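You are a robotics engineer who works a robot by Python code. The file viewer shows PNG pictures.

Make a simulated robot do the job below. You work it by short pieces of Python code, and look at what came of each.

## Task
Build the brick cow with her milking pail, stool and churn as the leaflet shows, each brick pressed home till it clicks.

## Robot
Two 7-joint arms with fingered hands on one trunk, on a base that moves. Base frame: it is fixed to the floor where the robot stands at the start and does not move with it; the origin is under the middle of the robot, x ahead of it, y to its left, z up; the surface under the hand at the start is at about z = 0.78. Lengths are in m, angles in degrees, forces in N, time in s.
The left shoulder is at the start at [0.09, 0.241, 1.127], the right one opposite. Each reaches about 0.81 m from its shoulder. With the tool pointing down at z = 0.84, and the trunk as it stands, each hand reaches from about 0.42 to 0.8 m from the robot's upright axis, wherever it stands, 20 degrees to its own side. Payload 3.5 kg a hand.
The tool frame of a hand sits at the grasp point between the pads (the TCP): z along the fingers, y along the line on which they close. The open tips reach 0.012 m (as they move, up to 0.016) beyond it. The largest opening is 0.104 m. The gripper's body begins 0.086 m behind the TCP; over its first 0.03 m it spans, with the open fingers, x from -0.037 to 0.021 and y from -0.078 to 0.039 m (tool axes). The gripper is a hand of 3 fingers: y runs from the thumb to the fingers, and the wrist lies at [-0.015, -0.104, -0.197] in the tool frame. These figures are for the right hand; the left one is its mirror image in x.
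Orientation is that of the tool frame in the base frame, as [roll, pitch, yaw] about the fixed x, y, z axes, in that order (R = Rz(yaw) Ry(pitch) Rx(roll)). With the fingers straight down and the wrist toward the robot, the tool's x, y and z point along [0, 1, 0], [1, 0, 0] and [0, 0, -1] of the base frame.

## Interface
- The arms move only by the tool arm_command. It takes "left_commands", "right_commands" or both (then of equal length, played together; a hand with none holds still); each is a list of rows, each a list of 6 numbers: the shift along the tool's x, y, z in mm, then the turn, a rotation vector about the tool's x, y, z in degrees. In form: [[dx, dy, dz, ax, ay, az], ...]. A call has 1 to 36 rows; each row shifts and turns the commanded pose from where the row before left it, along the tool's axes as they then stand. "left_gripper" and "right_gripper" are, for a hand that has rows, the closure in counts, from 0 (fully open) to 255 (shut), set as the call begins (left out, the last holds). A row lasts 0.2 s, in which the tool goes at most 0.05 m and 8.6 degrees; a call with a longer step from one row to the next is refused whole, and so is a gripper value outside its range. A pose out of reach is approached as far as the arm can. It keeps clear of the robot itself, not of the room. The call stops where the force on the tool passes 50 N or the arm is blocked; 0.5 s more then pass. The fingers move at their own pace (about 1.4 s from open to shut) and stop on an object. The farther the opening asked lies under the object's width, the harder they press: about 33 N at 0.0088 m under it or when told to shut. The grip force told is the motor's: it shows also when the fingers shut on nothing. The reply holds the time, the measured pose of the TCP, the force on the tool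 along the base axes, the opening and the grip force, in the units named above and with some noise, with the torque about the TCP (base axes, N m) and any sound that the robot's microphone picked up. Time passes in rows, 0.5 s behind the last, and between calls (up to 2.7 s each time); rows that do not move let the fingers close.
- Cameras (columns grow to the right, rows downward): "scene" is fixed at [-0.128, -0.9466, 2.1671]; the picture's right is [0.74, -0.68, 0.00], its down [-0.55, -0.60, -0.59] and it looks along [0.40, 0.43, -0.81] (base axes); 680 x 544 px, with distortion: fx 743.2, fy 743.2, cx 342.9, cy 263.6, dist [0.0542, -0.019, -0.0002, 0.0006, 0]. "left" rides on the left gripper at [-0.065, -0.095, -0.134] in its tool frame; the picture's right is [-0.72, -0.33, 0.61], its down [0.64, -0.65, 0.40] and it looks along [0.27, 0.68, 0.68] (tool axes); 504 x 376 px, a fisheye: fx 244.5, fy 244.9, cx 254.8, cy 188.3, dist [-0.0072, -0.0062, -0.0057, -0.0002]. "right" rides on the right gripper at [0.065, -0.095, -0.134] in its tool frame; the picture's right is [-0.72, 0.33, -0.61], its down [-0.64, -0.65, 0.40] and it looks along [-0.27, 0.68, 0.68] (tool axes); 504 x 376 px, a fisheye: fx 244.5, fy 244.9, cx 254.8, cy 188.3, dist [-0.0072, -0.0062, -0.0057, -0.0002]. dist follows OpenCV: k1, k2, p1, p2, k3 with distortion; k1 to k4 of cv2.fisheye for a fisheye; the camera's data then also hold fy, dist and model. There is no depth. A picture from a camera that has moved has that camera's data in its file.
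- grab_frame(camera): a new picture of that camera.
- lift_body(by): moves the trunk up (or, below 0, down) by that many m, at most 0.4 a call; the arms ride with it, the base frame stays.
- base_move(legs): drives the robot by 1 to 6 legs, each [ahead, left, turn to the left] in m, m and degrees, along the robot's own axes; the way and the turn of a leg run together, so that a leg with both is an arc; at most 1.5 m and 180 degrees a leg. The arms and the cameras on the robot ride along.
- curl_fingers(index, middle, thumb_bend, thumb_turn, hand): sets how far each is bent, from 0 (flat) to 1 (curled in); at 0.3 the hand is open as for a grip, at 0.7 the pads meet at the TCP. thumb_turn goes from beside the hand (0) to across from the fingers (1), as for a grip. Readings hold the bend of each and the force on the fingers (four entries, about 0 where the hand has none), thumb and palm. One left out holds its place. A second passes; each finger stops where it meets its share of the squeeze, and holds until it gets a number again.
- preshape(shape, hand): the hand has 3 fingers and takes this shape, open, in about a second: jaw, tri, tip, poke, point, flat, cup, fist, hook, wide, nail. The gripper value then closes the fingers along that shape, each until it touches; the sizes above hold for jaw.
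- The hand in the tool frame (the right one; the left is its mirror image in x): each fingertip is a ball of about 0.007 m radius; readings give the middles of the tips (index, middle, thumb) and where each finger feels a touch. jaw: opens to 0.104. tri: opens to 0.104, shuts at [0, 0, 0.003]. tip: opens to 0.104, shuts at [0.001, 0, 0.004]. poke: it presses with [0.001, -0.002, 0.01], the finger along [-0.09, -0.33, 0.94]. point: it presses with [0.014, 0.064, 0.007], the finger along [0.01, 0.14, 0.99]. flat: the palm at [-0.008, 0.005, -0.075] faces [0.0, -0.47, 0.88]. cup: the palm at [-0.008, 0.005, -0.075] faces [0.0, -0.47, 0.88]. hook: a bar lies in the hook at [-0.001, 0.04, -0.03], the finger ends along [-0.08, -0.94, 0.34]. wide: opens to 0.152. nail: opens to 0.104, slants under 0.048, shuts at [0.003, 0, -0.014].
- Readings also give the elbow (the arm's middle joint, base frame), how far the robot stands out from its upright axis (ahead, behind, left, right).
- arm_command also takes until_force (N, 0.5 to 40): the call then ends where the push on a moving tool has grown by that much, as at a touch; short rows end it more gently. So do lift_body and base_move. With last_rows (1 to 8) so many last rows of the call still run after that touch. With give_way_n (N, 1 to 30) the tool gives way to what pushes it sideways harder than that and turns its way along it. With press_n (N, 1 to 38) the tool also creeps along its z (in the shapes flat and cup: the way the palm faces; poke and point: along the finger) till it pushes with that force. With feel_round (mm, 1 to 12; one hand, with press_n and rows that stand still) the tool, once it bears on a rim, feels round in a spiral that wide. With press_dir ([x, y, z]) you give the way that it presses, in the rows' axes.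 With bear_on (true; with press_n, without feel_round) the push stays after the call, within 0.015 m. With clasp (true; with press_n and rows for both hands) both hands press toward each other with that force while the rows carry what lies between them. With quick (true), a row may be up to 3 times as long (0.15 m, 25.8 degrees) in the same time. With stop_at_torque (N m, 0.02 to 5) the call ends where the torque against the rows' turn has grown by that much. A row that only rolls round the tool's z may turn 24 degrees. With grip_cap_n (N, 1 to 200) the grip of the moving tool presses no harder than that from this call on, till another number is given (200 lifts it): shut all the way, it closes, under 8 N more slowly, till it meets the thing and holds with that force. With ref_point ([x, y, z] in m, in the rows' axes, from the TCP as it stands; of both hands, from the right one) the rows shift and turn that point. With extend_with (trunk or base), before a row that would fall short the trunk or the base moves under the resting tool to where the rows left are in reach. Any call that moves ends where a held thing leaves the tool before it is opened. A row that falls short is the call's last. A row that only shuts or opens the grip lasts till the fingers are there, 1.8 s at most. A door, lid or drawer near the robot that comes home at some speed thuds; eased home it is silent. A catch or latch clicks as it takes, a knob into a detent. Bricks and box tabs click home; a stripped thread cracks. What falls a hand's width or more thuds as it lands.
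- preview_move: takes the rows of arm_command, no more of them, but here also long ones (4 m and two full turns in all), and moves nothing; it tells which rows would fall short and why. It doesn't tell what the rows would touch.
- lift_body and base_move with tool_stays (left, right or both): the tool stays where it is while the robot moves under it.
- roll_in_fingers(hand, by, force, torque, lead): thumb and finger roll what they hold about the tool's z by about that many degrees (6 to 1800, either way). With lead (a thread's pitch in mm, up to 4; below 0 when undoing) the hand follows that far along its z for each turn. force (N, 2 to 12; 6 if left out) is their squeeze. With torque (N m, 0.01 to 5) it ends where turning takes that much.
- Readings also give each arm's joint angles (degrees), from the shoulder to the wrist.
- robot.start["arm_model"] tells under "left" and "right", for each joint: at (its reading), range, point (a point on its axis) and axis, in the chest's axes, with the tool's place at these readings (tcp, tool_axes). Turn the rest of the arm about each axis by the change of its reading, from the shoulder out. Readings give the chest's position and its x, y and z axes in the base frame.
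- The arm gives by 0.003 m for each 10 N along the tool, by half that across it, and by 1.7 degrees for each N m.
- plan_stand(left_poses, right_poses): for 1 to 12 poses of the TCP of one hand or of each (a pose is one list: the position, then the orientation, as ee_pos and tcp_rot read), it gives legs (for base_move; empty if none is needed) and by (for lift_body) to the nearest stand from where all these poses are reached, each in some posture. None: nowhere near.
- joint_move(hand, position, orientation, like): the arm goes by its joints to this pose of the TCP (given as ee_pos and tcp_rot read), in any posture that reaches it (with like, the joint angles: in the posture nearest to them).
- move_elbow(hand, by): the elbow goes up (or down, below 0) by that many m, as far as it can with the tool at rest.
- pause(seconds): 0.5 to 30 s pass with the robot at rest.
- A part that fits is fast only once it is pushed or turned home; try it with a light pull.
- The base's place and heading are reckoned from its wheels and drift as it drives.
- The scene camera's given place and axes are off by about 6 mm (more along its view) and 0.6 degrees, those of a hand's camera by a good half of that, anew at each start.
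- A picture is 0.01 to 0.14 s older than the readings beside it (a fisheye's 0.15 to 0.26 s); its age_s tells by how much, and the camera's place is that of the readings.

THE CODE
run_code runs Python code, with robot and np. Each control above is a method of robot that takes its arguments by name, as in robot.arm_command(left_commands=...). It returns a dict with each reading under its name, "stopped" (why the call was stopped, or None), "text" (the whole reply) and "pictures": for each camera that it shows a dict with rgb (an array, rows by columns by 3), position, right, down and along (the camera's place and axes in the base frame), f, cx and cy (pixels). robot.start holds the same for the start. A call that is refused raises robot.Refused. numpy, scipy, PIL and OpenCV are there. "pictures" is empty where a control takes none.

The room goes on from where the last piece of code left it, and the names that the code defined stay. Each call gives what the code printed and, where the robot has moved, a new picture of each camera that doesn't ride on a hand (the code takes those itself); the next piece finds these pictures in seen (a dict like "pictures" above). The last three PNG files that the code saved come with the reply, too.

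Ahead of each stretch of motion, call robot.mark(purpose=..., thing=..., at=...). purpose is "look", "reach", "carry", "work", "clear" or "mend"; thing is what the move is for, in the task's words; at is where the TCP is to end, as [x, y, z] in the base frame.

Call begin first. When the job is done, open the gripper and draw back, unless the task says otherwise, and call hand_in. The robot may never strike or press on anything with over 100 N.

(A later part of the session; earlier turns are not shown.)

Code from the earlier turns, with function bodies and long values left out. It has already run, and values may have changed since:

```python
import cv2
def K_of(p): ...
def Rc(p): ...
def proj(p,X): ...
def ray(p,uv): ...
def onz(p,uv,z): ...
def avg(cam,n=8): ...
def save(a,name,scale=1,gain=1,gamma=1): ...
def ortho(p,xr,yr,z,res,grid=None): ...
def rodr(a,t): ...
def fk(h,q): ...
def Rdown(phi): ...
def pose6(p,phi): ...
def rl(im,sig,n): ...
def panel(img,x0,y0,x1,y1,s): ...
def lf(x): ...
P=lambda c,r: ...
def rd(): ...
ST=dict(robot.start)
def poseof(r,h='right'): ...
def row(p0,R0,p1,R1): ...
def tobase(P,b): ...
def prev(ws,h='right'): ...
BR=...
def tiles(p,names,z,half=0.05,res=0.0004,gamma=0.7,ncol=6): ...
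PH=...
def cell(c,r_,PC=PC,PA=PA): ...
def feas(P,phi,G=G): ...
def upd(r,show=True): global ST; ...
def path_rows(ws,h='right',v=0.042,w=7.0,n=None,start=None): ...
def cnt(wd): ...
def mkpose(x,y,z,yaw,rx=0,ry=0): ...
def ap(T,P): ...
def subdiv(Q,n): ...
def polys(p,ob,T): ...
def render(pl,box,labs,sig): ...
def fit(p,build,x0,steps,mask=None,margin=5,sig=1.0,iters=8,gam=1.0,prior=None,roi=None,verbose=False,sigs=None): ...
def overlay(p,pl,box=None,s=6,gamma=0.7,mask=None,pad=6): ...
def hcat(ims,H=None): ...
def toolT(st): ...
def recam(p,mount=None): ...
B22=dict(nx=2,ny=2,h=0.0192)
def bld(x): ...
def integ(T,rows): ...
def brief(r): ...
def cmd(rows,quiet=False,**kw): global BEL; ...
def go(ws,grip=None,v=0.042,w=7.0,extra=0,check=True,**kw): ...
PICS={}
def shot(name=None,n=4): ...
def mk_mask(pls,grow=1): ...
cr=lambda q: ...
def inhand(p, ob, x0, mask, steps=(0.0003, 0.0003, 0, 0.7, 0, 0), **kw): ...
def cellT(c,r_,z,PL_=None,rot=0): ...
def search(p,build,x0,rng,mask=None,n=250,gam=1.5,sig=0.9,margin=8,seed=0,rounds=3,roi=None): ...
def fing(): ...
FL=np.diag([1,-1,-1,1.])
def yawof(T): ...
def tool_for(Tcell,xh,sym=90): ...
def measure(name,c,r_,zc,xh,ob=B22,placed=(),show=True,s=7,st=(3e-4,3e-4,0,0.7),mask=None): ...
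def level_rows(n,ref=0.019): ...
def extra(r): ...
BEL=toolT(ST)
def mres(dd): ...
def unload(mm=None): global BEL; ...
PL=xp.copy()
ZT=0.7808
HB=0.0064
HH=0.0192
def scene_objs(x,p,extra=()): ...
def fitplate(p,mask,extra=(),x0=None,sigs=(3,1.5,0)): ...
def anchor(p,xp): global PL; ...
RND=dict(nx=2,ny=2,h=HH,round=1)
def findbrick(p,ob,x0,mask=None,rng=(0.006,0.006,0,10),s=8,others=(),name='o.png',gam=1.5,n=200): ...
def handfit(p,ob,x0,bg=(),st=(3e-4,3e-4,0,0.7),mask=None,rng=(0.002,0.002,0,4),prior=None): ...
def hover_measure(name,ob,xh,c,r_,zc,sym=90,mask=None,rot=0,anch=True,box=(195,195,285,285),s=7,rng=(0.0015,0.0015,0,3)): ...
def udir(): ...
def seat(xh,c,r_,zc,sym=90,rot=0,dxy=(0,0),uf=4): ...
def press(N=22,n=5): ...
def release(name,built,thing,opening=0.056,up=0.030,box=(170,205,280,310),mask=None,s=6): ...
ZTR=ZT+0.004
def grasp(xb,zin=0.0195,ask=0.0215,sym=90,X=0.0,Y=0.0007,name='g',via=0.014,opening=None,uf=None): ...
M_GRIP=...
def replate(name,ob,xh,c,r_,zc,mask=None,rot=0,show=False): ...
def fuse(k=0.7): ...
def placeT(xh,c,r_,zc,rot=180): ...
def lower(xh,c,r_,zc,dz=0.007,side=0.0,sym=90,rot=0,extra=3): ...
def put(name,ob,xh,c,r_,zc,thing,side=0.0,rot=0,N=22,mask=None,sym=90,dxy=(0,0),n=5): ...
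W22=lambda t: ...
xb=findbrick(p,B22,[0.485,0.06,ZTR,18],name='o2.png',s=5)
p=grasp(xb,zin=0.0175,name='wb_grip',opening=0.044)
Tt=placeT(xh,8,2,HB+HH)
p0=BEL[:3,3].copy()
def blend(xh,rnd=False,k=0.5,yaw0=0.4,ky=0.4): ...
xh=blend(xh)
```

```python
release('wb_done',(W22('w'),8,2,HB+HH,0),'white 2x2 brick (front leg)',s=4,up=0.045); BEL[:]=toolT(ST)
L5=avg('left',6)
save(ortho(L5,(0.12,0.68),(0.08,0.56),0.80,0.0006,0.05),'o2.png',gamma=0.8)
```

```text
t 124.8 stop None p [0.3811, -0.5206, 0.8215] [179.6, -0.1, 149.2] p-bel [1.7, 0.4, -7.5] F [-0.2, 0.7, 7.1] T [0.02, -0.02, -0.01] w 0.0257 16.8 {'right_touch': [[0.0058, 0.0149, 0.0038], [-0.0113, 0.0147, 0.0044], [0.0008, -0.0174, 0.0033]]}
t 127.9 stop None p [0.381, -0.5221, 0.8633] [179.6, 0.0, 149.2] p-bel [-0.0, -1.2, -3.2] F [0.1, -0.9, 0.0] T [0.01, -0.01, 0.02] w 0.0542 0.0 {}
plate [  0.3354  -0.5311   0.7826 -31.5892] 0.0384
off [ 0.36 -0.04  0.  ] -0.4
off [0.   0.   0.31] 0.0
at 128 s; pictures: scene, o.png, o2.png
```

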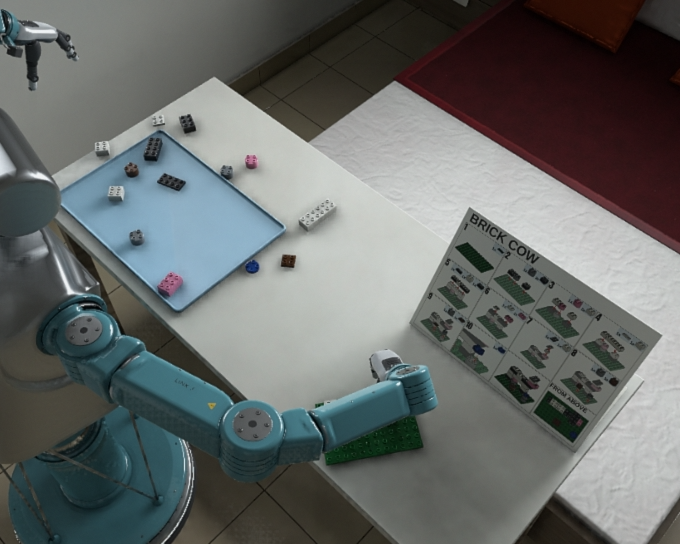

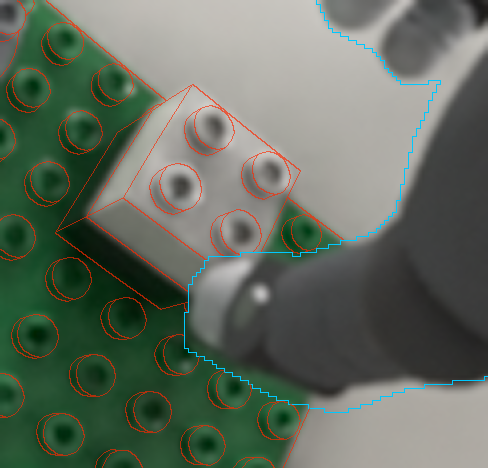

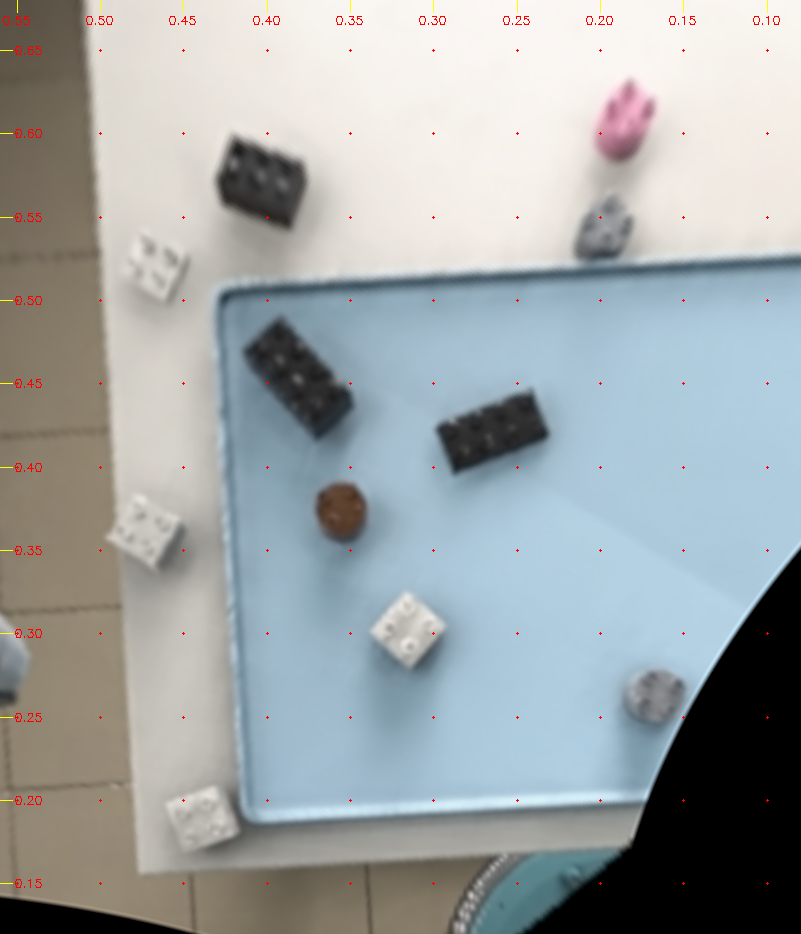

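```python
BR.update(pinkR=(0.607,0.178),grey2=(0.543,0.191),b3=(0.571,0.398),wp=(0.521,0.462),b4=(0.451,0.377),bp=(0.421,0.261),brR=(0.373,0.351),wc=(0.302,0.312),wd=(0.361,0.469),we=(0.188,0.435),grey3=(0.262,0.163),w6=(0.619,-0.062),p3=(0.243,0.008),brp=(0.48,-0.116),blue=(0.41,-0.074))
PH.update(wd=[60,150,-30],we=[17],wc=[47,137,-43],b3=[160,-20],w6=[91])
PC=PL[:2].copy()
G=np.array([(x,y,h) for x in (-0.2,-0.15,-0.1,-0.06) for y in np.arange(-0.1,0.61,0.05) for h in range(-10,81,5)]+[(-0.1,0,0)])
D=np.hypot(G[:,None,0]-G[None,:,0],G[:,None,1]-G[None,:,1])/0.25+np.abs(G[:,None,2]-G[None,:,2])/35; D=np.where(D>1e-6,D+3,0)
def plan(SEQ,start,show=True):
    acts=[]
    for n,c,r_,ph in SEQ:
        acts.append((n,np.any([feas(BR[n],f,G) for f in PH[n]],0))); acts.append(('  place',feas(cell(c,r_,PC,-31.5),ph,G)))
    cost=np.hypot(G[:,0]-start[0],G[:,1]-start[1])/0.25+np.abs(G[:,2]-start[2])/35; cost=np.where(cost>0.08,cost+3,0); back=[]
    for n,f in acts:
        T=cost[:,None]+D; b=T.argmin(0); cost=np.where(f,T.min(0),1e9); back.append(b)
    i=cost.argmin(); c0=cost[i]; path=[]
    for b in back[::-1]: path.append(i); i=b[i]
    if show:
        last=None
        for (n,f),i in zip(acts,path[::-1]):
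            print(n,np.round(G[i],2) if i!=last else '',[ph for ph in PH.get(n,[]) if feas(BR[n],ph,G)[i]],end=' |' if n!='  place' else '\n'); last=i
    return c0
import itertools
res=[]
for a,b,c in itertools.permutations(['wc','wd','we']):
  for o6 in (0,1):
    s6=[('p3',9.5,2,58),('wp',3,2,58)][::1-2*o6]
    S=[('pinkR',4,2,58),('w6',6,2,58),(a,2,2,58),('b3',2.5,2,58),(b,5,2,58),('b4',8,2,58)]+s6+[(c,9,2,58),('bp',9,2,-32),('brR',6,6,-32),('grey2',11,6,-32),('grey3',11,6,-32),('brp',6,6,-32),('blue',11,6,-32)]
    res.append((plan(S,(-0.1,0,0),False),S))
res.sort(key=lambda a:a[0]); print([round(a[0],1) for a in res]); plan(res[0][1],(-0.1,0,0))
```

```text
[np.float64(35.1), np.float64(35.2), np.float64(35.5), np.float64(35.5), np.float64(35.5), np.float64(35.6), np.float64(37.9), np.float64(37.9), np.float64(38.2), np.float64(38.3), np.float64(41.1), np.float64(41.2)]
pinkR [-0.1   0.05 35.  ] [40] |  place  []
w6  [91] |  place  []
wd  [60] |  place  []
b3 [-0.1   0.15 35.  ] [-20] |  place [-0.1  0.1 35. ] []
we [-0.15  0.15 40.  ] [17] |  place [-0.06  0.05 35.  ] []
b4 [-0.06  0.05 40.  ] [132] |  place [-0.15 -0.1  40.  ] []
p3  [106] |  place  []
wp [-0.06  0.05 40.  ] [62] |  place [-0.06  0.05 25.  ] []
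wc  [47, 137] |  place  []
bp  [22] |  place  []
brR  [110] |  place  []
grey2  [123] |  place [-0.1  0.  25. ] []
grey3  [72] |  place  []
brp  [45, -45] |  place  []
blue  [-15] |  place  []
at 128 s; pictures: none, as the robot has not moved
```

```python
def baseT(b): return mkpose(b[0],b[1],0,b[2])
def curbase(): return list(ST['robot x, y, heading'])
def prev_at(stand,ws):
    Mv=baseT(curbase())@np.linalg.inv(baseT(stand)); p,R=BEL[:3,3].copy(),BEL[:3,:3].copy(); rows=[]
    for P_,phi in ws:
        P1=ap(Mv,np.array(P_,float)); R1_=Mv[:3,:3]@Rdown(phi); rows.append(row(p,R,P1,R1_)); p,R=P1,R1_
    return robot.preview_move(right_commands=rows)['text'].split('\n')[0][:230]
def trip(n,phi,c,r_,zc,ph=58.5):
    x,y=BR[n]; t=cellT(c,r_,zc)[:3,3]
    return [([x,y,0.86],phi),([x,y,0.797],phi),([x,y,0.87],phi),([t[0],t[1],t[2]+0.055],ph),([t[0],t[1],t[2]+0.005],ph),([t[0],t[1],t[2]+0.055],ph)]
for stand in [(-0.1,0.0,30),(-0.1,0.03,33),(-0.1,0.05,35),(-0.08,0.03,35),(-0.08,0.03,40)]:
    print(stand)
    for a in [('pinkR',40,4,2,HB+HH),('w6',91,6,2,HB+2*HH),('wd',60,2,2,HB+2*HH),('wc',47,2,2,HB+2*HH)]:
        print('  ',a[0],prev_at(stand,trip(*a)))
```

```text
(-0.1, 0.0, 30)
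   pinkR every row is in reach
   w6 every row is in reach
   wd right hand would fall short: row 1, 2, 3, 4, 5, 6 (row 1: joint 2 at its end (1 is at the shoulder); short by 0.007 m and 0.0 degrees; another posture of the arm reaches the last pose; with extend_with the robot looks for a place 
   wc right hand would fall short: row 4, 5, 6 (row 4: joint 4 at its end (1 is at the shoulder); short by 0.572 m and 8.0 degrees; another posture of the arm reaches the last pose; with extend_with the robot looks for a place from whic
(-0.1, 0.03, 33)
   pinkR every row is in reach
   w6 every row is in reach
   wd right hand would fall short: row 4, 5, 6 (row 4: joint 4 at its end (1 is at the shoulder); short by 0.576 m and 1.0 degrees; another posture of the arm reaches the last pose; with extend_with the robot looks for a place from whic
   wc right hand would fall short: row 4, 5, 6 (row 4: joint 4 at its end (1 is at the shoulder); short by 0.616 m and 9.0 degrees; another posture of the arm reaches the last pose; with extend_with the robot looks for a place from whic
(-0.1, 0.05, 35)
   pinkR every row is in reach
   w6 every row is in reach
   wd right hand would fall short: row 4, 5, 6 (row 4: joint 4 at its end (1 is at the shoulder); short by 0.606 m and 1.0 degrees; another posture of the arm reaches the last pose; with extend_with the robot looks for a place from whic
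   wc right hand would fall short: row 4, 5, 6 (row 4: joint 4 at its end (1 is at the shoulder); short by 0.648 m and 9.0 degrees; another posture of the arm reaches the last pose; with extend_with the robot looks for a place from whic
(-0.08, 0.03, 35)
   pinkR every row is in reach
   w6 every row is in reach
   wd right hand would fall short: row 4, 5, 6 (row 4: joint 4 at its end (1 is at the shoulder); short by 0.608 m and 1.0 degrees; another posture of the arm reaches the last pose; with extend_with the robot looks for a place from whic
   wc right hand would fall short: row 4, 5, 6 (row 4: joint 4 at its end (1 is at the shoulder); short by 0.641 m and 9.0 degrees; another posture of the arm reaches the last pose; with extend_with the robot looks for a place from whic
(-0.08, 0.03, 40)
   pinkR every row is in reach
   w6 every row is in reach
   wd right hand would fall short: row 4, 5, 6 (row 4: joint 4 at its end (1 is at the shoulder); short by 0.641 m and 1.0 degrees; another posture of the arm reaches the last pose; with extend_with the robot looks for a place from whic
   wc right hand would fall short: row 4, 5, 6 (row 4: joint 4 at its end (1 is at the shoulder); short by 0.667 m and 9.0 degrees; another posture of the arm reaches the last pose; with extend_with the robot looks for a place from whic
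at 128 s; pictures: scene
```

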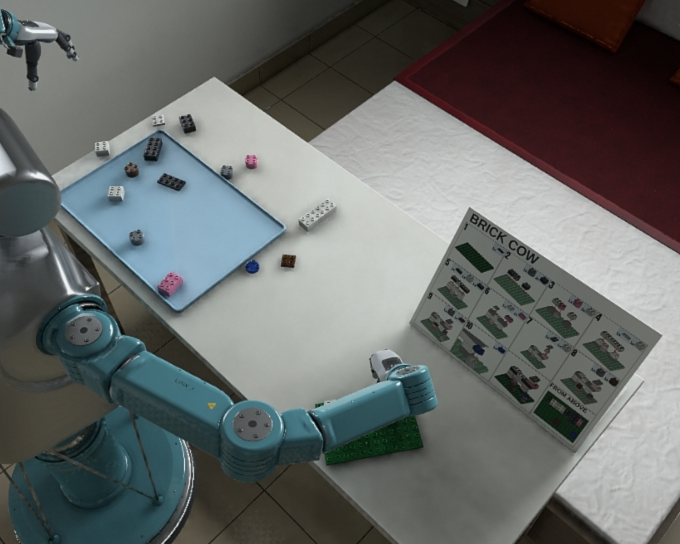

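```python
def drive(stand):
    b=curbase(); d_=tobase([stand[0],stand[1],0],b)[:2]; th=stand[2]-b[2]; h=np.radians(th)/2
    k=1 if abs(h)<1e-4 else h/np.sin(h); a=k*(np.cos(h)*d_[0]+np.sin(h)*d_[1]); l=k*(-np.sin(h)*d_[0]+np.cos(h)*d_[1])
    r=upd(robot.base_move(legs=[[float(a),float(l),float(th)]]),show=False); BEL[:]=toolT(ST)
    print('base',r['robot x, y, heading'],r['stopped'],'t',r['clock'],'tool',r['right_ee_pos'],r['right_tcp_rot'],r['right_gripper_width']); return r
robot.mark(purpose='reach',thing='pink round brick (udder)',at=[0.607,0.178,0.798])
drive((-0.1,0.03,34))
go([([0.60,0.02,0.868],Rdown(62)),([0.607,0.177,0.84],Rdown(40))],extra=3); fuse()
p=shot('pk_hov'); xb=findbrick(p,RND,[0.607,0.178,ZT,40],name='o2.png',s=5,rng=(0.014,0.014,0,15),n=400)
save(p['rgb'],'o.png',1.3)
```

```text
base [-0.1018, 0.0302, 34.1] None t 130.0 tool [0.5899, -0.1323, 0.862] [179.6, 0.1, -176.8] 0.0542
t 132.8 stop None p [0.6075, 0.1771, 0.8401] [-179.8, 0.1, 130.2] p-bel [0.5, 0.1, 0.1] F [0.5, -0.3, 0.2] T [-0.01, 0.02, 0.0] w 0.0542 0.1 {'right_mean force': [0.21, 0.27, 0.0]}
brick [ 0.6118  0.177   0.7808 46.7376] rms 0.0614 sd [1.000e-04 1.000e-04 0.000e+00 3.146e-01]
at 133 s; pictures: scene, o2.png, o.png
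```

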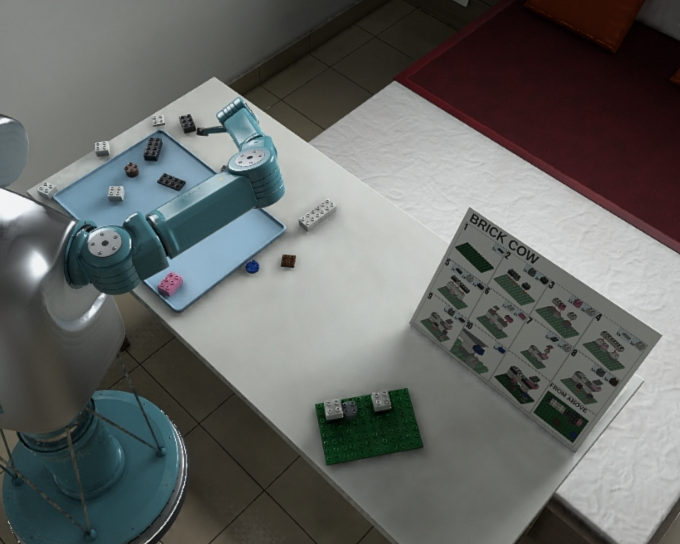

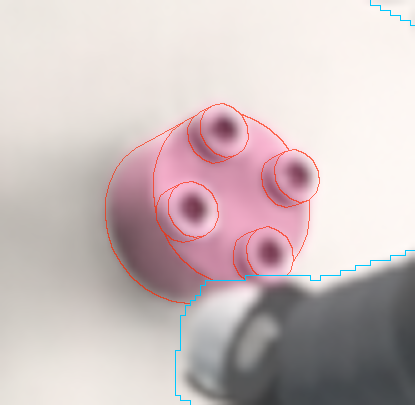

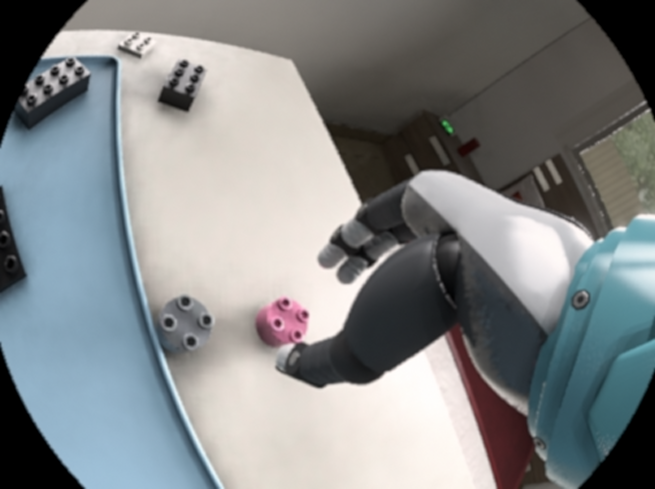

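```python
p=grasp(xb,zin=0.0175,ask=0.020,name='pk_grip')
xh=np.array([0.0,0,-0.017,1.0])
Tt=placeT(xh,4,2,HB+HH)
robot.mark(purpose='carry',thing='pink round brick (udder)',at=[float(v) for v in Tt[:3,3]])
p0=BEL[:3,3].copy()
go([(p0+[-0.001,-0.003,0.028],BEL[:3,:3]),([0.585,-0.02,0.862],Rdown(50)),([0.48,-0.29,0.87],Rdown(55)),(Tt[:3,3]+[0.006,0.015,0.042],Tt[:3,:3]),(Tt[:3,3]+[0,0,0.033],Tt[:3,:3])],extra=3); fing(); fuse()
def hover_measure(name,ob,xh,c,r_,zc,sym=90,mask=None,rot=0,box=(195,195,285,285),s=6,rng=(0.002,0.002,0,3),wide=False):
    mask=M_GRIP if mask is None else mask
    p=shot(name); F=p['T']@FL
    m2=cv2.erode(mask.astype(np.uint8),np.ones((5,5),np.uint8))>0
    xp,i1=fitplate(p,m2,extra=[(ob,F@mkpose(*xh))],sigs=(6,4,2,0) if wide else (3,1.5,0)); print('plate',xp.round(4),round(i1['rms'],4))
    x,inf=handfit(p,ob,xh,bg=scene_objs(xp,p),mask=mask,rng=rng)
    rel=np.linalg.inv(cellT(c,r_,zc,xp,rot))@F@mkpose(*x); print('rel',(rel[:3,3]*1000).round(2),round((yawof(rel)+45)%90-45,2))
    ims=[overlay(p,inf['pl'],box=box,s=s,mask=mask)]
    if wide: ims.append(overlay(p,inf['pl'],box=i1['box'],s=3,mask=mask))
    save(hcat(ims),'o.png'); anchor(p,xp)
    return x
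xh=hover_measure('pk_over',RND,xh,4,2,HB+HH,wide=True); print(ST['right_joint angles'])
```

```text
t 134.1 stop None p [0.6134, 0.1808, 0.7985] [179.8, 0.0, 136.6] p-bel [1.2, 3.3, 0.2] F [-0.8, 0.7, -0.7] T [0.01, 0.01, 0.02] w 0.0542 0.0 {}
t 135.4 stop None p [0.6134, 0.1808, 0.7986] [179.8, 0.0, 136.6] p-bel [1.2, 3.3, 0.3] F [0.3, 0.1, 0.4] T [0.01, 0.01, 0.01] w 0.0241 26.0 {'right_mean force': [0.05, -0.06, 0.02], 'right_touch': [[0.0037, 0.016, 0.0023], [-0.0086, 0.0159, 0.0029], [0.0001, -0.0128, 0.0018]]}
tips [[5.3, 19.8, 3.1], [-10.8, 20.9, 3.2], [-0.3, -18.5, 1.7]] ff [19.9, 10.3, 0.0, 0.0, 28.7, 0.0] bend [0.61, 0.61, 0.6, 1.0]
t 140.6 stop None p [0.3227, -0.4854, 0.855] [179.7, 0.0, 147.0] p-bel [-2.2, 1.7, -1.4] F [-0.5, 0.5, 0.1] T [-0.02, 0.02, 0.0] w 0.0246 18.1 {'right_mean force': [-0.34, -0.03, 0.19], 'right_touch': [[0.0042, 0.0148, 0.0042], [-0.0087, 0.0153, 0.0036], [0.0, -0.0149, 0.0029]]}
tips [[5.8, 18.8, 3.7], [-11.2, 19.0, 4.1], [-0.7, -19.9, 3.4]] ff [10.5, 5.8, 0.0, 0.0, 15.4, 0.1] bend [0.61, 0.61, 0.6, 1.0]
plate [  0.334   -0.5314   0.7813 -31.7494] 0.0399
hand [ -2.98  -1.82 -17.  ] [0.94] rms 0.0567
rel [ 2.04  2.98 31.54] -0.31
[113.1, 140.4, -98.7, 73.1, 119.2, -86.4, -91.6]
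at 141 s; pictures: scene, o.png
```

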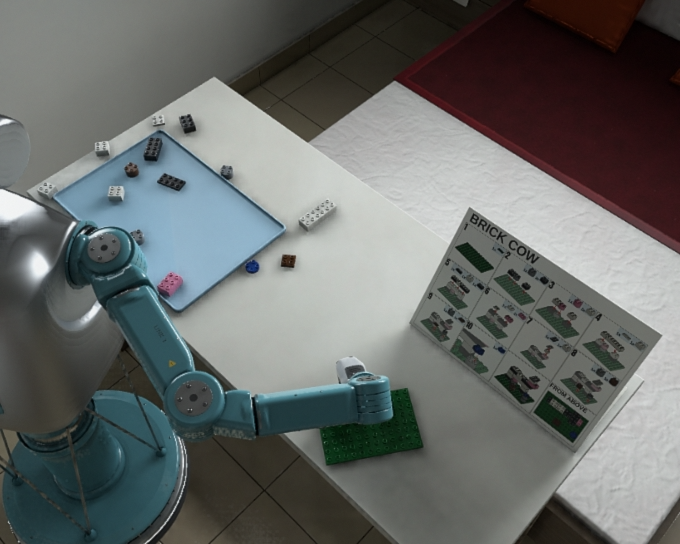

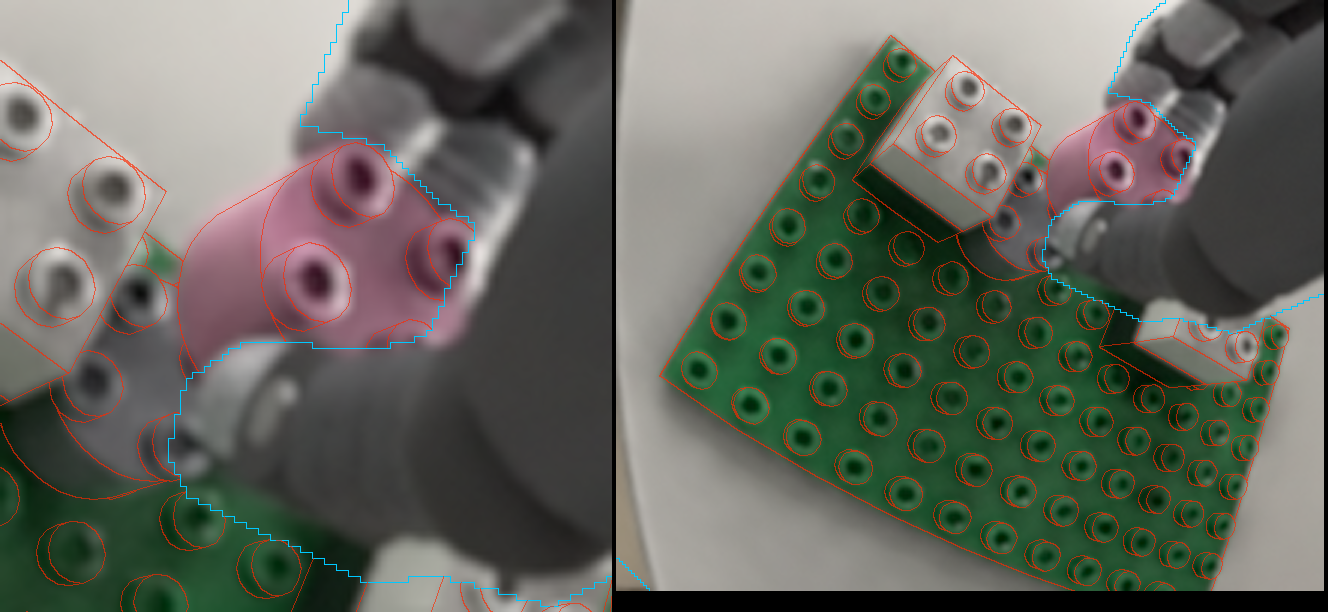

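```python
xh=blend(xh,rnd=True)
r=put('pk_low',RND,xh,4,2,HB+HH,'pink round brick (udder)',side=0.0015)
```

```text
blend [ -2.52  -0.87 -15.68] 0.94 Yf 0.08
plate [  0.3336  -0.5325   0.7802 -32.0159] 0.0376 rel [0.53 0.98 7.56] 0.27
seat: stopped in row 7 ( h0 7.6 reading dz -3.7 F [0.4, -0.9, 1.9] heard None
t 145.4 stop None p [0.3211, -0.4868, 0.8225] [179.9, 0.1, 147.4] p-bel [0.6, -0.7, -4.0] F [-2.9, -1.1, 20.8] T [0.03, 0.04, -0.02] w 0.0253 19.7 {'right_mean force': [-1.78, 0.33, 14.33], 'right_touch': [[0.0043, 0.0143, 0.0033], [-0.01, 0.0154, 0.0016], [0.0006, -0.0156, 0.0019]], 'heard': 'click'}
tips [[5.9, 18.5, 3.5], [-10.8, 19.3, 2.1], [0.0, -19.8, 2.2]] ff [13.3, 6.6, 0.1, 0.0, 21.4, 0.0] bend [0.62, 0.62, 0.59, 1.0]
at 145 s; pictures: scene
```

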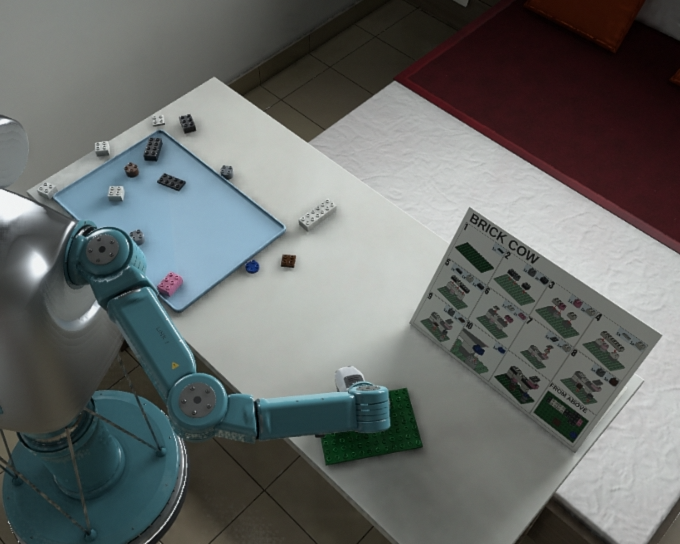

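```python
release('pk_done',({**RND,'tag':'p'},4,2,HB+HH,0),'pink round brick (udder)',s=4,up=0.035); BEL[:]=toolT(ST)
B26=dict(nx=6,ny=2,h=HH)
robot.mark(purpose='reach',thing='white 2x6 brick (belly)',at=[0.621,-0.062,0.798])
go([([0.36,-0.44,0.88],Rdown(61)),([0.565,-0.14,0.872],Rdown(85)),([0.621,-0.064,0.84],Rdown(91.5))],extra=3); fuse()
p=shot('w6_hov'); xb=findbrick(p,B26,[0.621,-0.062,ZT,1.5],name='o2.png',s=5,rng=(0.007,0.007,0,3),n=300)
```

```text
t 146.3 stop None p [0.32, -0.4858, 0.8224] [179.9, 0.1, 147.4] p-bel [-1.1, 1.0, -8.8] F [0.0, 0.0, 3.7] T [0.03, -0.02, 0.0] w 0.0247 21.4 {'right_touch': [[0.0041, 0.0153, 0.0032], [-0.0108, 0.0155, 0.0034], [-0.0008, -0.0148, 0.0024]]}
t 149.1 stop None p [0.32, -0.4871, 0.8578] [-180.0, 0.1, 147.4] p-bel [0.1, -1.3, 0.4] F [-0.7, -0.7, 0.3] T [0.03, 0.0, 0.02] w 0.0544 0.1 {}
plate [  0.3328  -0.5319   0.7816 -31.8502] 0.037
off [ 0.01 -0.03  0.  ] 0.3
off [ 0.    0.   -0.08] 0.0
t 152.7 stop None p [0.621, -0.0649, 0.8376] [-179.9, -0.4, -178.9] p-bel [0.0, -0.9, -2.4] F [-0.7, -0.3, 0.0] T [0.0, -0.01, 0.01] w 0.0544 0.1 {'right_mean force': [-0.25, 0.23, -0.35]}
brick [ 0.6188 -0.0646  0.7808  1.5551] rms 0.0716 sd [0.     0.     0.     0.0897]
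at 153 s; pictures: scene, o.png, o2.png
```

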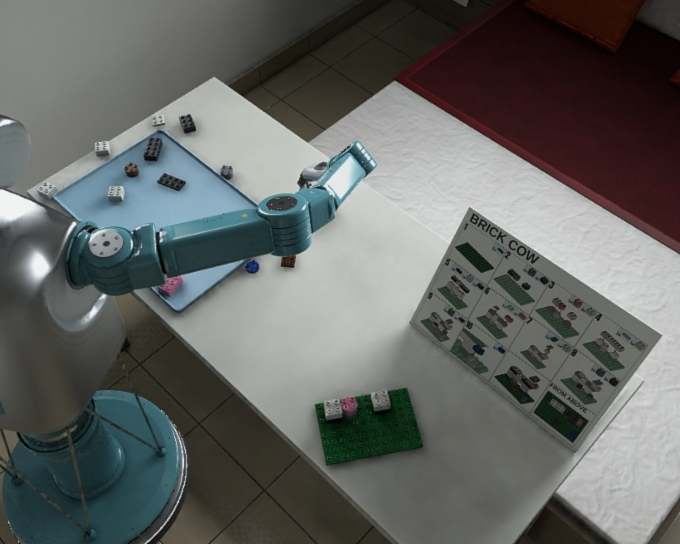

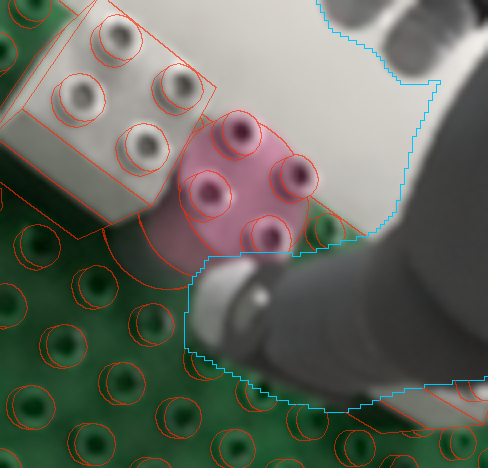

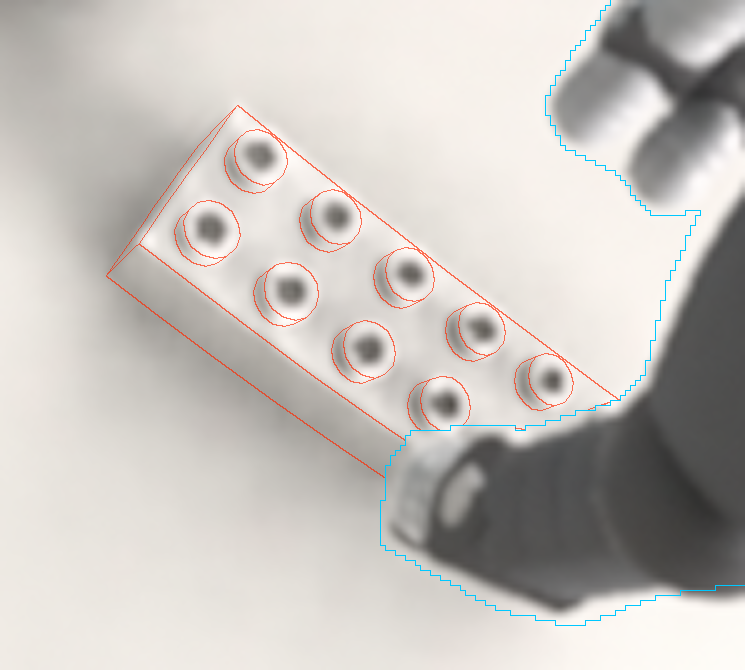

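```python
p=grasp(xb,zin=0.017,sym=180,name='w6_grip')
xh=np.array([0.0,0,-0.0165,0.4])
Tt=placeT(xh,6,2,HB+2*HH)
robot.mark(purpose='carry',thing='white 2x6 brick (belly)',at=[float(v) for v in Tt[:3,3]])
p0=BEL[:3,3].copy()
go([(p0+[-0.002,-0.003,0.028],BEL[:3,:3]),([0.49,-0.28,0.875],Rdown(74)),(Tt[:3,3]+[0.012,0.025,0.034],Tt[:3,:3]),(Tt[:3,3]+[0,0,0.017],Tt[:3,:3])],extra=3); fing(); fuse()
xh=hover_measure('w6_over',B26,xh,6,2,HB+2*HH,box=(150,160,290,290),s=6)
p=PICS['w6_over']
x6,inf=handfit(p,B26,list(xh)+[0,0],bg=scene_objs(np.r_[PL[:2],ZT-(BEL[2,3]-p['T'][2,3]),PL[3]],p),st=(3e-4,3e-4,6e-4,0.5,1,0.7),rng=(0,)*6)
```

```text
t 154.0 stop None p [0.6184, -0.065, 0.7975] [180.0, 0.2, -178.5] p-bel [-0.4, -1.1, -0.3] F [0.1, 0.4, -0.2] T [0.0, 0.02, -0.02] w 0.0544 0.0 {}
t 155.3 stop None p [0.6185, -0.0651, 0.7979] [180.0, 0.3, -178.5] p-bel [-0.3, -1.2, 0.1] F [-0.2, -0.3, -0.4] T [0.01, -0.01, -0.01] w 0.0246 24.6 {'right_mean force': [-0.27, 0.16, 0.31], 'right_touch': [[0.0086, 0.0154, 0.0032], [-0.0108, 0.0171, 0.0022], [-0.0002, -0.0155, 0.0015]]}
tips [[7.8, 19.5, 3.8], [-10.2, 21.9, 2.3], [-0.7, -20.2, 1.8]] ff [19.4, 9.8, 0.0, 0.1, 29.2, 0.0] bend [0.6, 0.59, 0.59, 1.0]
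t 159.1 stop None p [0.3556, -0.5059, 0.8578] [179.9, 0.2, 148.0] p-bel [5.9, -1.2, -1.3] F [-1.0, -1.1, -1.1] T [-0.05, 0.0, 0.01] w 0.0254 14.9 {'right_mean force': [-0.06, -0.07, -0.19], 'right_touch': [[0.0057, 0.015, 0.0039], [-0.0104, 0.0157, 0.0039], [0.0, -0.0162, 0.0023]]}
tips [[7.3, 19.1, 4.5], [-11.0, 20.0, 4.2], [0.8, -20.4, 2.6]] ff [9.3, 4.6, 0.0, 0.1, 13.9, 0.0] bend [0.6, 0.6, 0.6, 1.0]
plate [  0.3332  -0.5314   0.7818 -31.7261] 0.042
hand [  0.2   0.2 -16.5] [-0.18] rms 0.0687
rel [ 3.82  0.64 15.12] -0.46
hand [  0.41  -0.19 -17.65] [ 0.31  0.75 -1.11] rms 0.0675
at 159 s; pictures: scene, o.png
```

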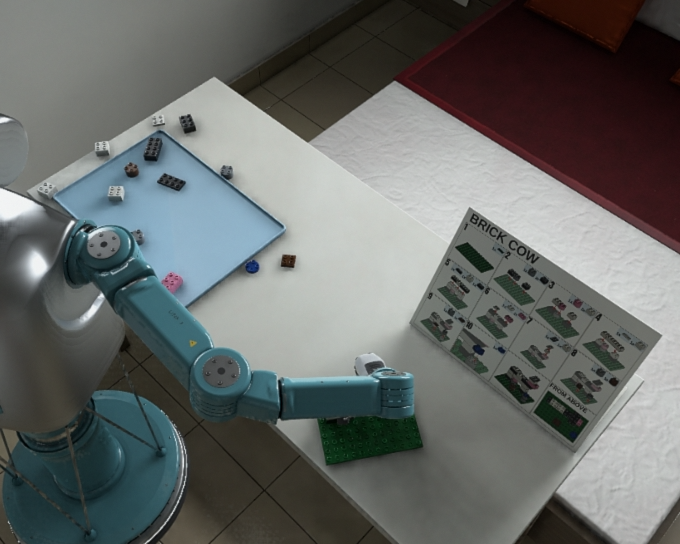

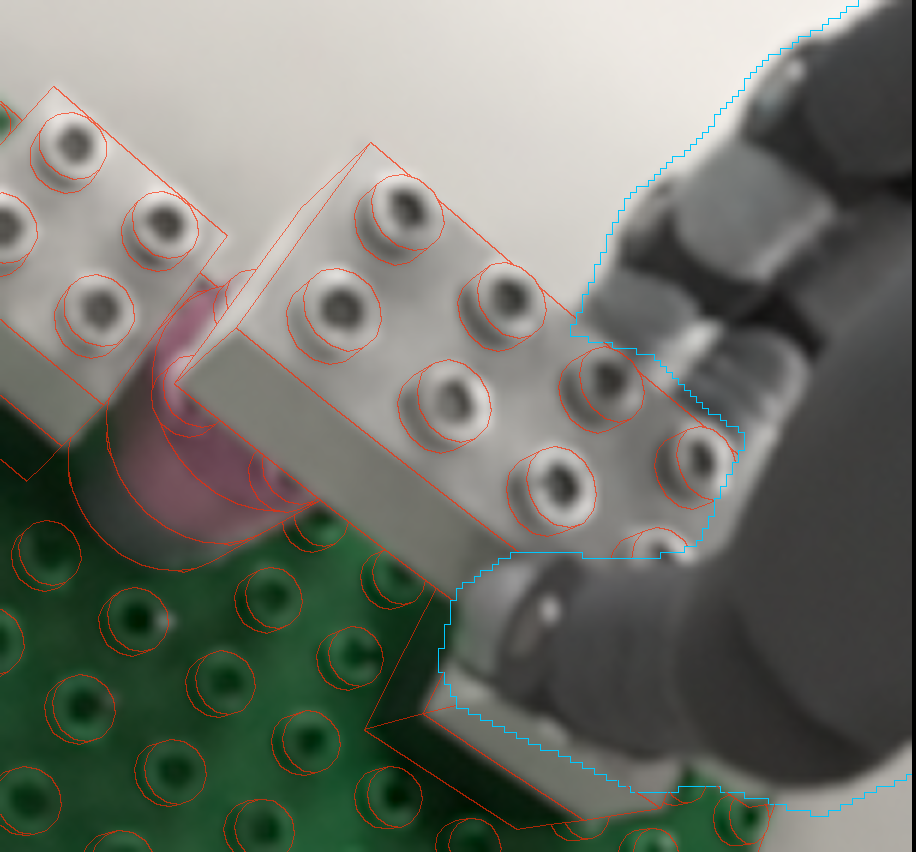

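```python
def put(name,ob,xh,c,r_,zc,thing,side=0.0,rot=0,N=22,mask=None,sym=90,dxy=(0,0),n=5):
    lower(xh,c,r_,zc,side=side,rot=rot,sym=sym,dz=0.0075)
    rel=replate(name,ob,xh,c,r_,zc,rot=rot,mask=mask)
    assert np.abs(rel[:2,3]).max()<0.006 and rel[2,3]>0.0035
    if np.abs(rel[:2,3]).max()>0.002:
        lower(xh,c,r_,zc,dz=0.0065,rot=rot,sym=sym); rel=replate(name,ob,xh,c,r_,zc,rot=rot,mask=mask)
        assert np.abs(rel[:2,3]).max()<0.002
    seat(xh,c,r_,zc,rot=rot,sym=sym,dxy=dxy)
    robot.mark(purpose='work',thing=thing,at=[float(v) for v in BEL[:3,3]-[0,0,0.004]])
    return press(N,n)
xh=np.array([0.0003,0.0001,-0.0168,0.05])
r=put('w6_low',B26,xh,6,2,HB+2*HH,'white 2x6 brick (belly)',sym=180,N=32,n=6)
```

```text
plate [  0.3337  -0.5314   0.7815 -31.7961] 0.0438 rel [-0.49 -0.19  6.8 ] 0.07
seat: stopped in row 6 ( h0 6.8 reading dz -2.8 F [0.2, 0.2, -0.4] heard None
t 163.8 stop None p [0.3502, -0.5046, 0.8377] [179.8, 0.1, 148.3] p-bel [-0.2, 1.1, -9.3] F [-1.4, -0.7, 19.0] T [0.02, 0.03, -0.01] w 0.0266 20.6 {'right_mean force': [-2.39, -1.08, 21.04], 'right_touch': [[0.0068, 0.014, 0.0034], [-0.0114, 0.0145, 0.0028], [0.0001, -0.0171, 0.0025]], 'heard': 'click'}
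tips [[5.7, 18.1, 3.4], [-11.5, 19.0, 3.4], [-0.1, -21.5, 2.8]] ff [15.9, 7.0, 0.0, 0.0, 24.0, 0.1] bend [0.62, 0.62, 0.59, 1.0]
at 164 s; pictures: scene
```

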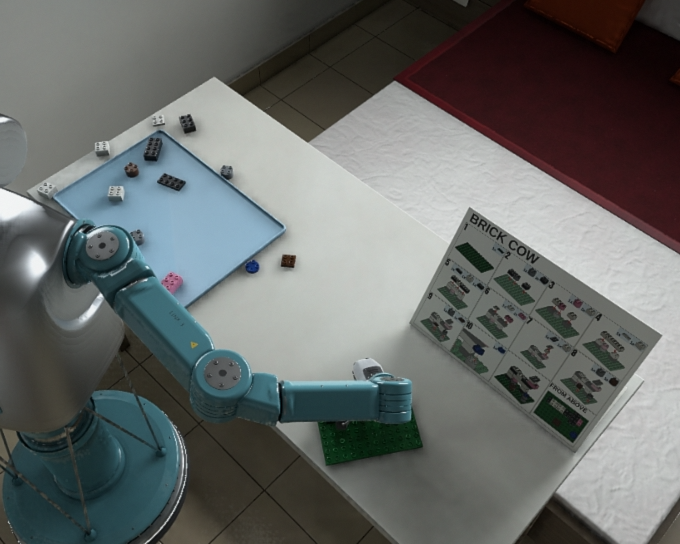

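```python
extra(r)
r=press(32,4)
p=shot('w6_pressed'); F=p['T']@FL
def seatcheck(p,ob,c,r_,z,mask,rot=0,tag='n'):
    ob={**ob,'tag':tag}; m2=cv2.erode(mask.astype(np.uint8),np.ones((3,3),np.uint8))>0
    xp,inf=fit(p,lambda x:scene_objs(x,p,[(ob,cellT(c,r_,z,x,rot))]),PL,[5e-4,5e-4,8e-4,0.3],mask=m2,gam=1.5,sig=0.9,sigs=[3,1.5,0],margin=3); print('plate',xp.round(4))
    for st in ([0,0,3e-4,0,0,0],[0,0,3e-4,0,0,0.5],[3e-4,3e-4,0,0.5,0,0]):
        x,i2=fit(p,lambda x:scene_objs(xp,p,[(ob,cellT(c,r_,z,xp,rot)@mkpose(*x))]),[0]*6,st,mask=mask,gam=1.5,sig=0.9,sigs=[1,0],margin=2,roi=lambda x:[(ob,cellT(c,r_,z,xp,rot))]); print('off',(x[:3]*1000).round(2),x[3:].round(2))
    return xp,inf
xp,inf=seatcheck(p,B26,6,2,HB+2*HH,M_GRIP)
save(overlay(p,inf['pl'],box=(150,160,290,290),s=5,mask=M_GRIP),'o.png')
```

```text
['heard: click']
t 165.3 stop None p [0.3523, -0.5036, 0.8366] [179.8, 0.2, 148.2] p-bel [2.1, 1.0, -1.1] F [-2.4, -1.6, 29.4] T [-0.02, 0.05, -0.04] w 0.0279 23.5 {'right_mean force': [-2.06, -1.49, 27.94], 'right_touch': [[0.0064, 0.0138, 0.0034], [-0.0112, 0.0135, 0.0035], [-0.0005, -0.0172, 0.0028]]}
tips [[5.7, 18.1, 3.4], [-11.5, 19.0, 3.4], [-0.7, -22.1, 2.0]] ff [17.7, 8.0, 0.0, 0.0, 27.6, 0.0] bend [0.63, 0.62, 0.58, 1.0]
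plate [  0.3344  -0.5317   0.7809 -31.6272]
off [0.   0.   0.25] [0. 0. 0.]
off [0.   0.   0.16] [0.   0.   0.15]
off [0.13 0.03 0.  ] [-0.44  0.    0.  ]
at 165 s; pictures: scene, o.png
```

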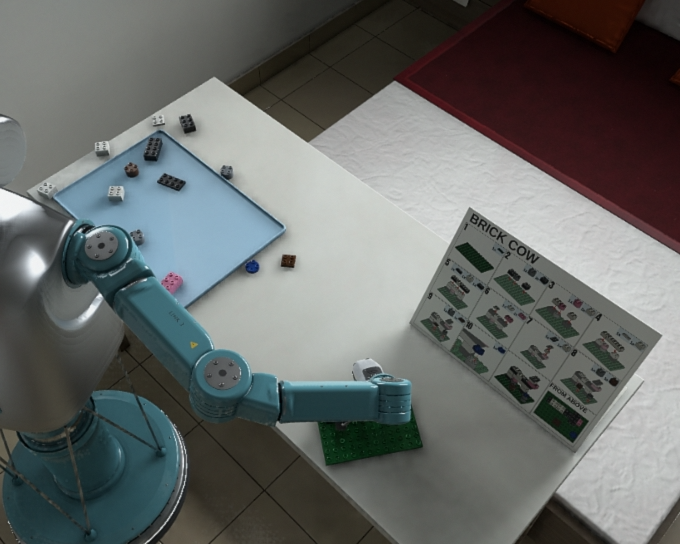

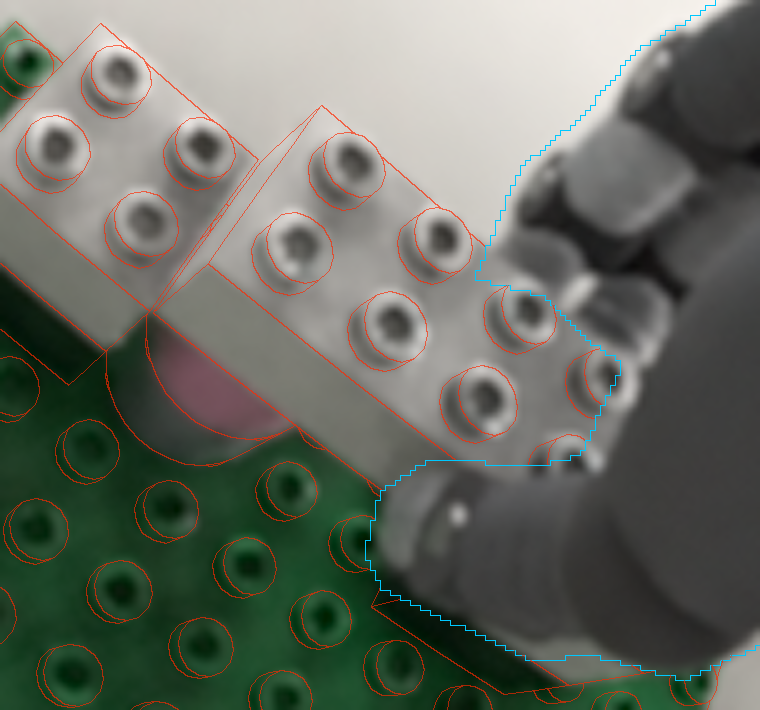

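```python
release('w6_done',({**B26,'tag':'v'},6,2,HB+2*HH,0),'white 2x6 brick (belly)',s=4,up=0.03,box=(140,180,300,320)); BEL[:]=toolT(ST)
robot.mark(purpose='reach',thing='white 2x2 brick (rump)',at=[0.361,0.469,0.798])
go([([0.47,-0.30,0.885],Rdown(59)),([0.52,0.05,0.88],Rdown(60)),([0.41,0.39,0.865],Rdown(60)),([0.362,0.467,0.84],Rdown(60))],v=0.046,extra=3); fuse()
p=shot('wd_hov'); xb=findbrick(p,B22,[0.362,0.469,ZT,60],name='o2.png',s=5,rng=(0.009,0.009,0,12),n=400); print(ST['right_joint angles'])
```

```text
t 166.2 stop None p [0.3501, -0.5035, 0.8383] [179.9, 0.0, 148.3] p-bel [-2.1, 0.1, -10.6] F [0.9, 0.3, 4.4] T [0.03, -0.03, 0.02] w 0.0245 15.9 {'right_touch': [[0.0048, 0.0144, 0.0041], [-0.0112, 0.015, 0.0035], [0.0006, -0.0173, 0.0021]]}
t 169.2 stop None p [0.3489, -0.5041, 0.8654] [179.9, 0.0, 148.3] p-bel [-1.2, -0.6, -2.9] F [-0.8, -0.5, 0.2] T [0.01, 0.0, 0.0] w 0.0558 0.0 {}
plate [  0.3318  -0.5305   0.7822 -31.5357] 0.0431
off [0.09 0.09 0.  ] -0.0
off [0.   0.   0.18] 0.0
t 174.9 stop None p [0.3633, 0.4667, 0.8421] [-180.0, -0.1, 149.8] p-bel [1.3, -0.3, 2.1] F [-0.4, -0.4, 0.8] T [-0.05, 0.0, 0.05] w 0.0558 0.0 {'right_mean force': [-0.05, 0.23, -0.28]}
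brick [ 0.3605  0.4697  0.7808 58.6166] rms 0.0657 sd [1.000e-04 0.000e+00 0.000e+00 2.335e-01]
[91.0, -4.4, -91.4, 56.3, 56.5, -55.1, 45.0]
at 175 s; pictures: scene, o.png, o2.png
```

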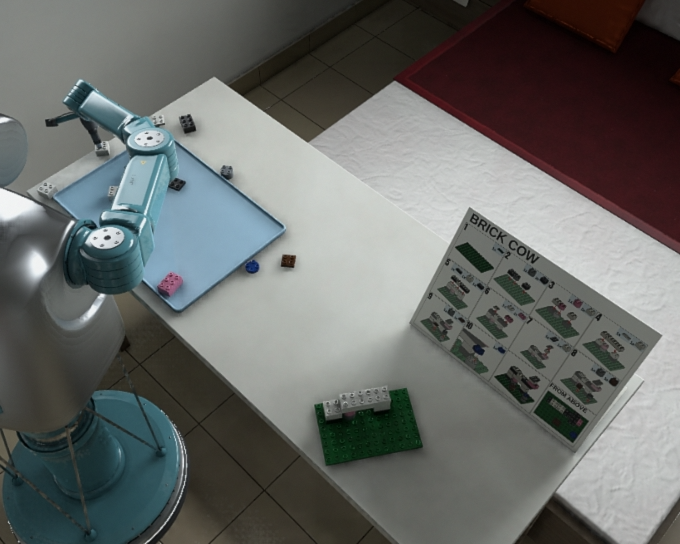

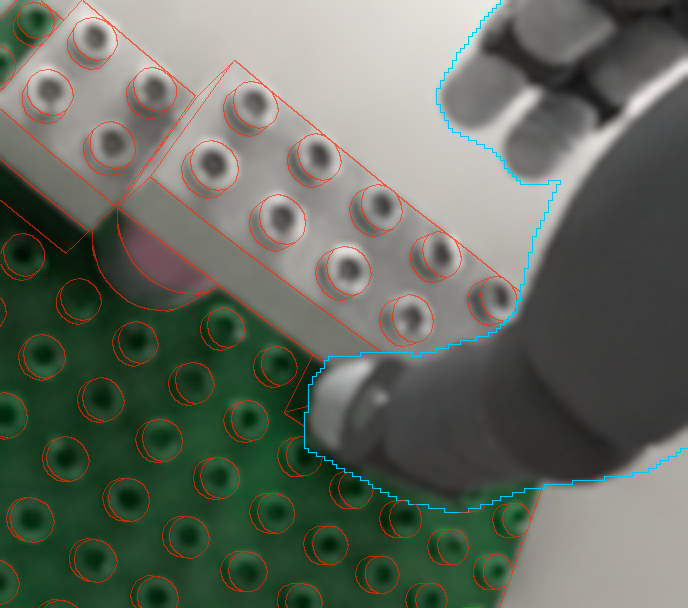

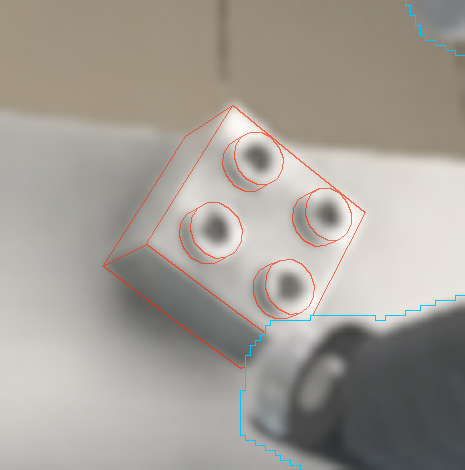

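```python
p=grasp(xb,zin=0.017,X=-0.0015,name='wd_grip',opening=0.046)
xh=np.array([-0.0015,0,-0.0165,0.4])
Tt=placeT(xh,2,2,HB+2*HH)
robot.mark(purpose='carry',thing='white 2x2 brick (rump)',at=[float(v) for v in Tt[:3,3]])
p0=BEL[:3,3].copy()
go([(p0+[0.002,-0.004,0.035],BEL[:3,:3]),([0.43,0.34,0.868],Rdown(59)),([0.52,0.03,0.88],Rdown(59)),([0.45,-0.30,0.89],Rdown(59)),(Tt[:3,3]+[0.008,0.012,0.04],Tt[:3,:3]),(Tt[:3,3]+[0,0,0.033],Tt[:3,:3])],v=0.046,extra=3); fing(); fuse()
xh=hover_measure('wd_over',B22,xh,2,2,HB+2*HH,s=6)
```

```text
t 176.2 stop None p [0.3622, 0.4681, 0.7968] [-179.9, -0.3, 148.6] p-bel [2.6, -3.0, -1.0] F [-0.4, 0.1, 0.6] T [-0.01, -0.01, -0.01] w 0.0462 0.2 {}
t 177.3 stop None p [0.3623, 0.4704, 0.7985] [180.0, -0.3, 148.7] p-bel [2.7, -0.7, 0.7] F [-0.1, -0.4, 0.0] T [0.01, 0.02, -0.01] w 0.0255 26.4 {'right_mean force': [-0.15, -0.09, 0.23], 'right_touch': [[0.0047, 0.0154, 0.0037], [-0.0105, 0.016, 0.0037], [-0.0005, -0.0151, 0.0025]]}
tips [[5.5, 20.2, 4.0], [-10.4, 21.4, 2.6], [-0.1, -19.8, 1.9]] ff [18.7, 10.1, 0.0, 0.1, 28.8, 0.1] bend [0.6, 0.6, 0.6, 1.0]
t 183.3 stop None p [0.2957, -0.4707, 0.8735] [-180.0, 0.1, 148.2] p-bel [2.9, -1.7, -1.6] F [0.2, -0.4, -0.1] T [0.01, -0.02, 0.0] w 0.0269 18.9 {'right_mean force': [-0.34, -0.07, -0.44], 'right_touch': [[0.0067, 0.0162, 0.0036], [-0.0104, 0.0158, 0.0036], [-0.0003, -0.016, 0.0024]]}
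tips [[5.8, 19.5, 4.0], [-10.4, 20.1, 2.4], [0.2, -21.7, 2.2]] ff [11.2, 5.7, 0.1, 0.1, 16.8, 0.0] bend [0.61, 0.6, 0.6, 1.0]
plate [  0.3314  -0.5318   0.7803 -31.4773] 0.0411
hand [ -0.05  -0.34 -16.5 ] [0.1] rms 0.064
rel [ 0.75  1.79 32.37] -0.22
at 183 s; pictures: scene, o.png
```

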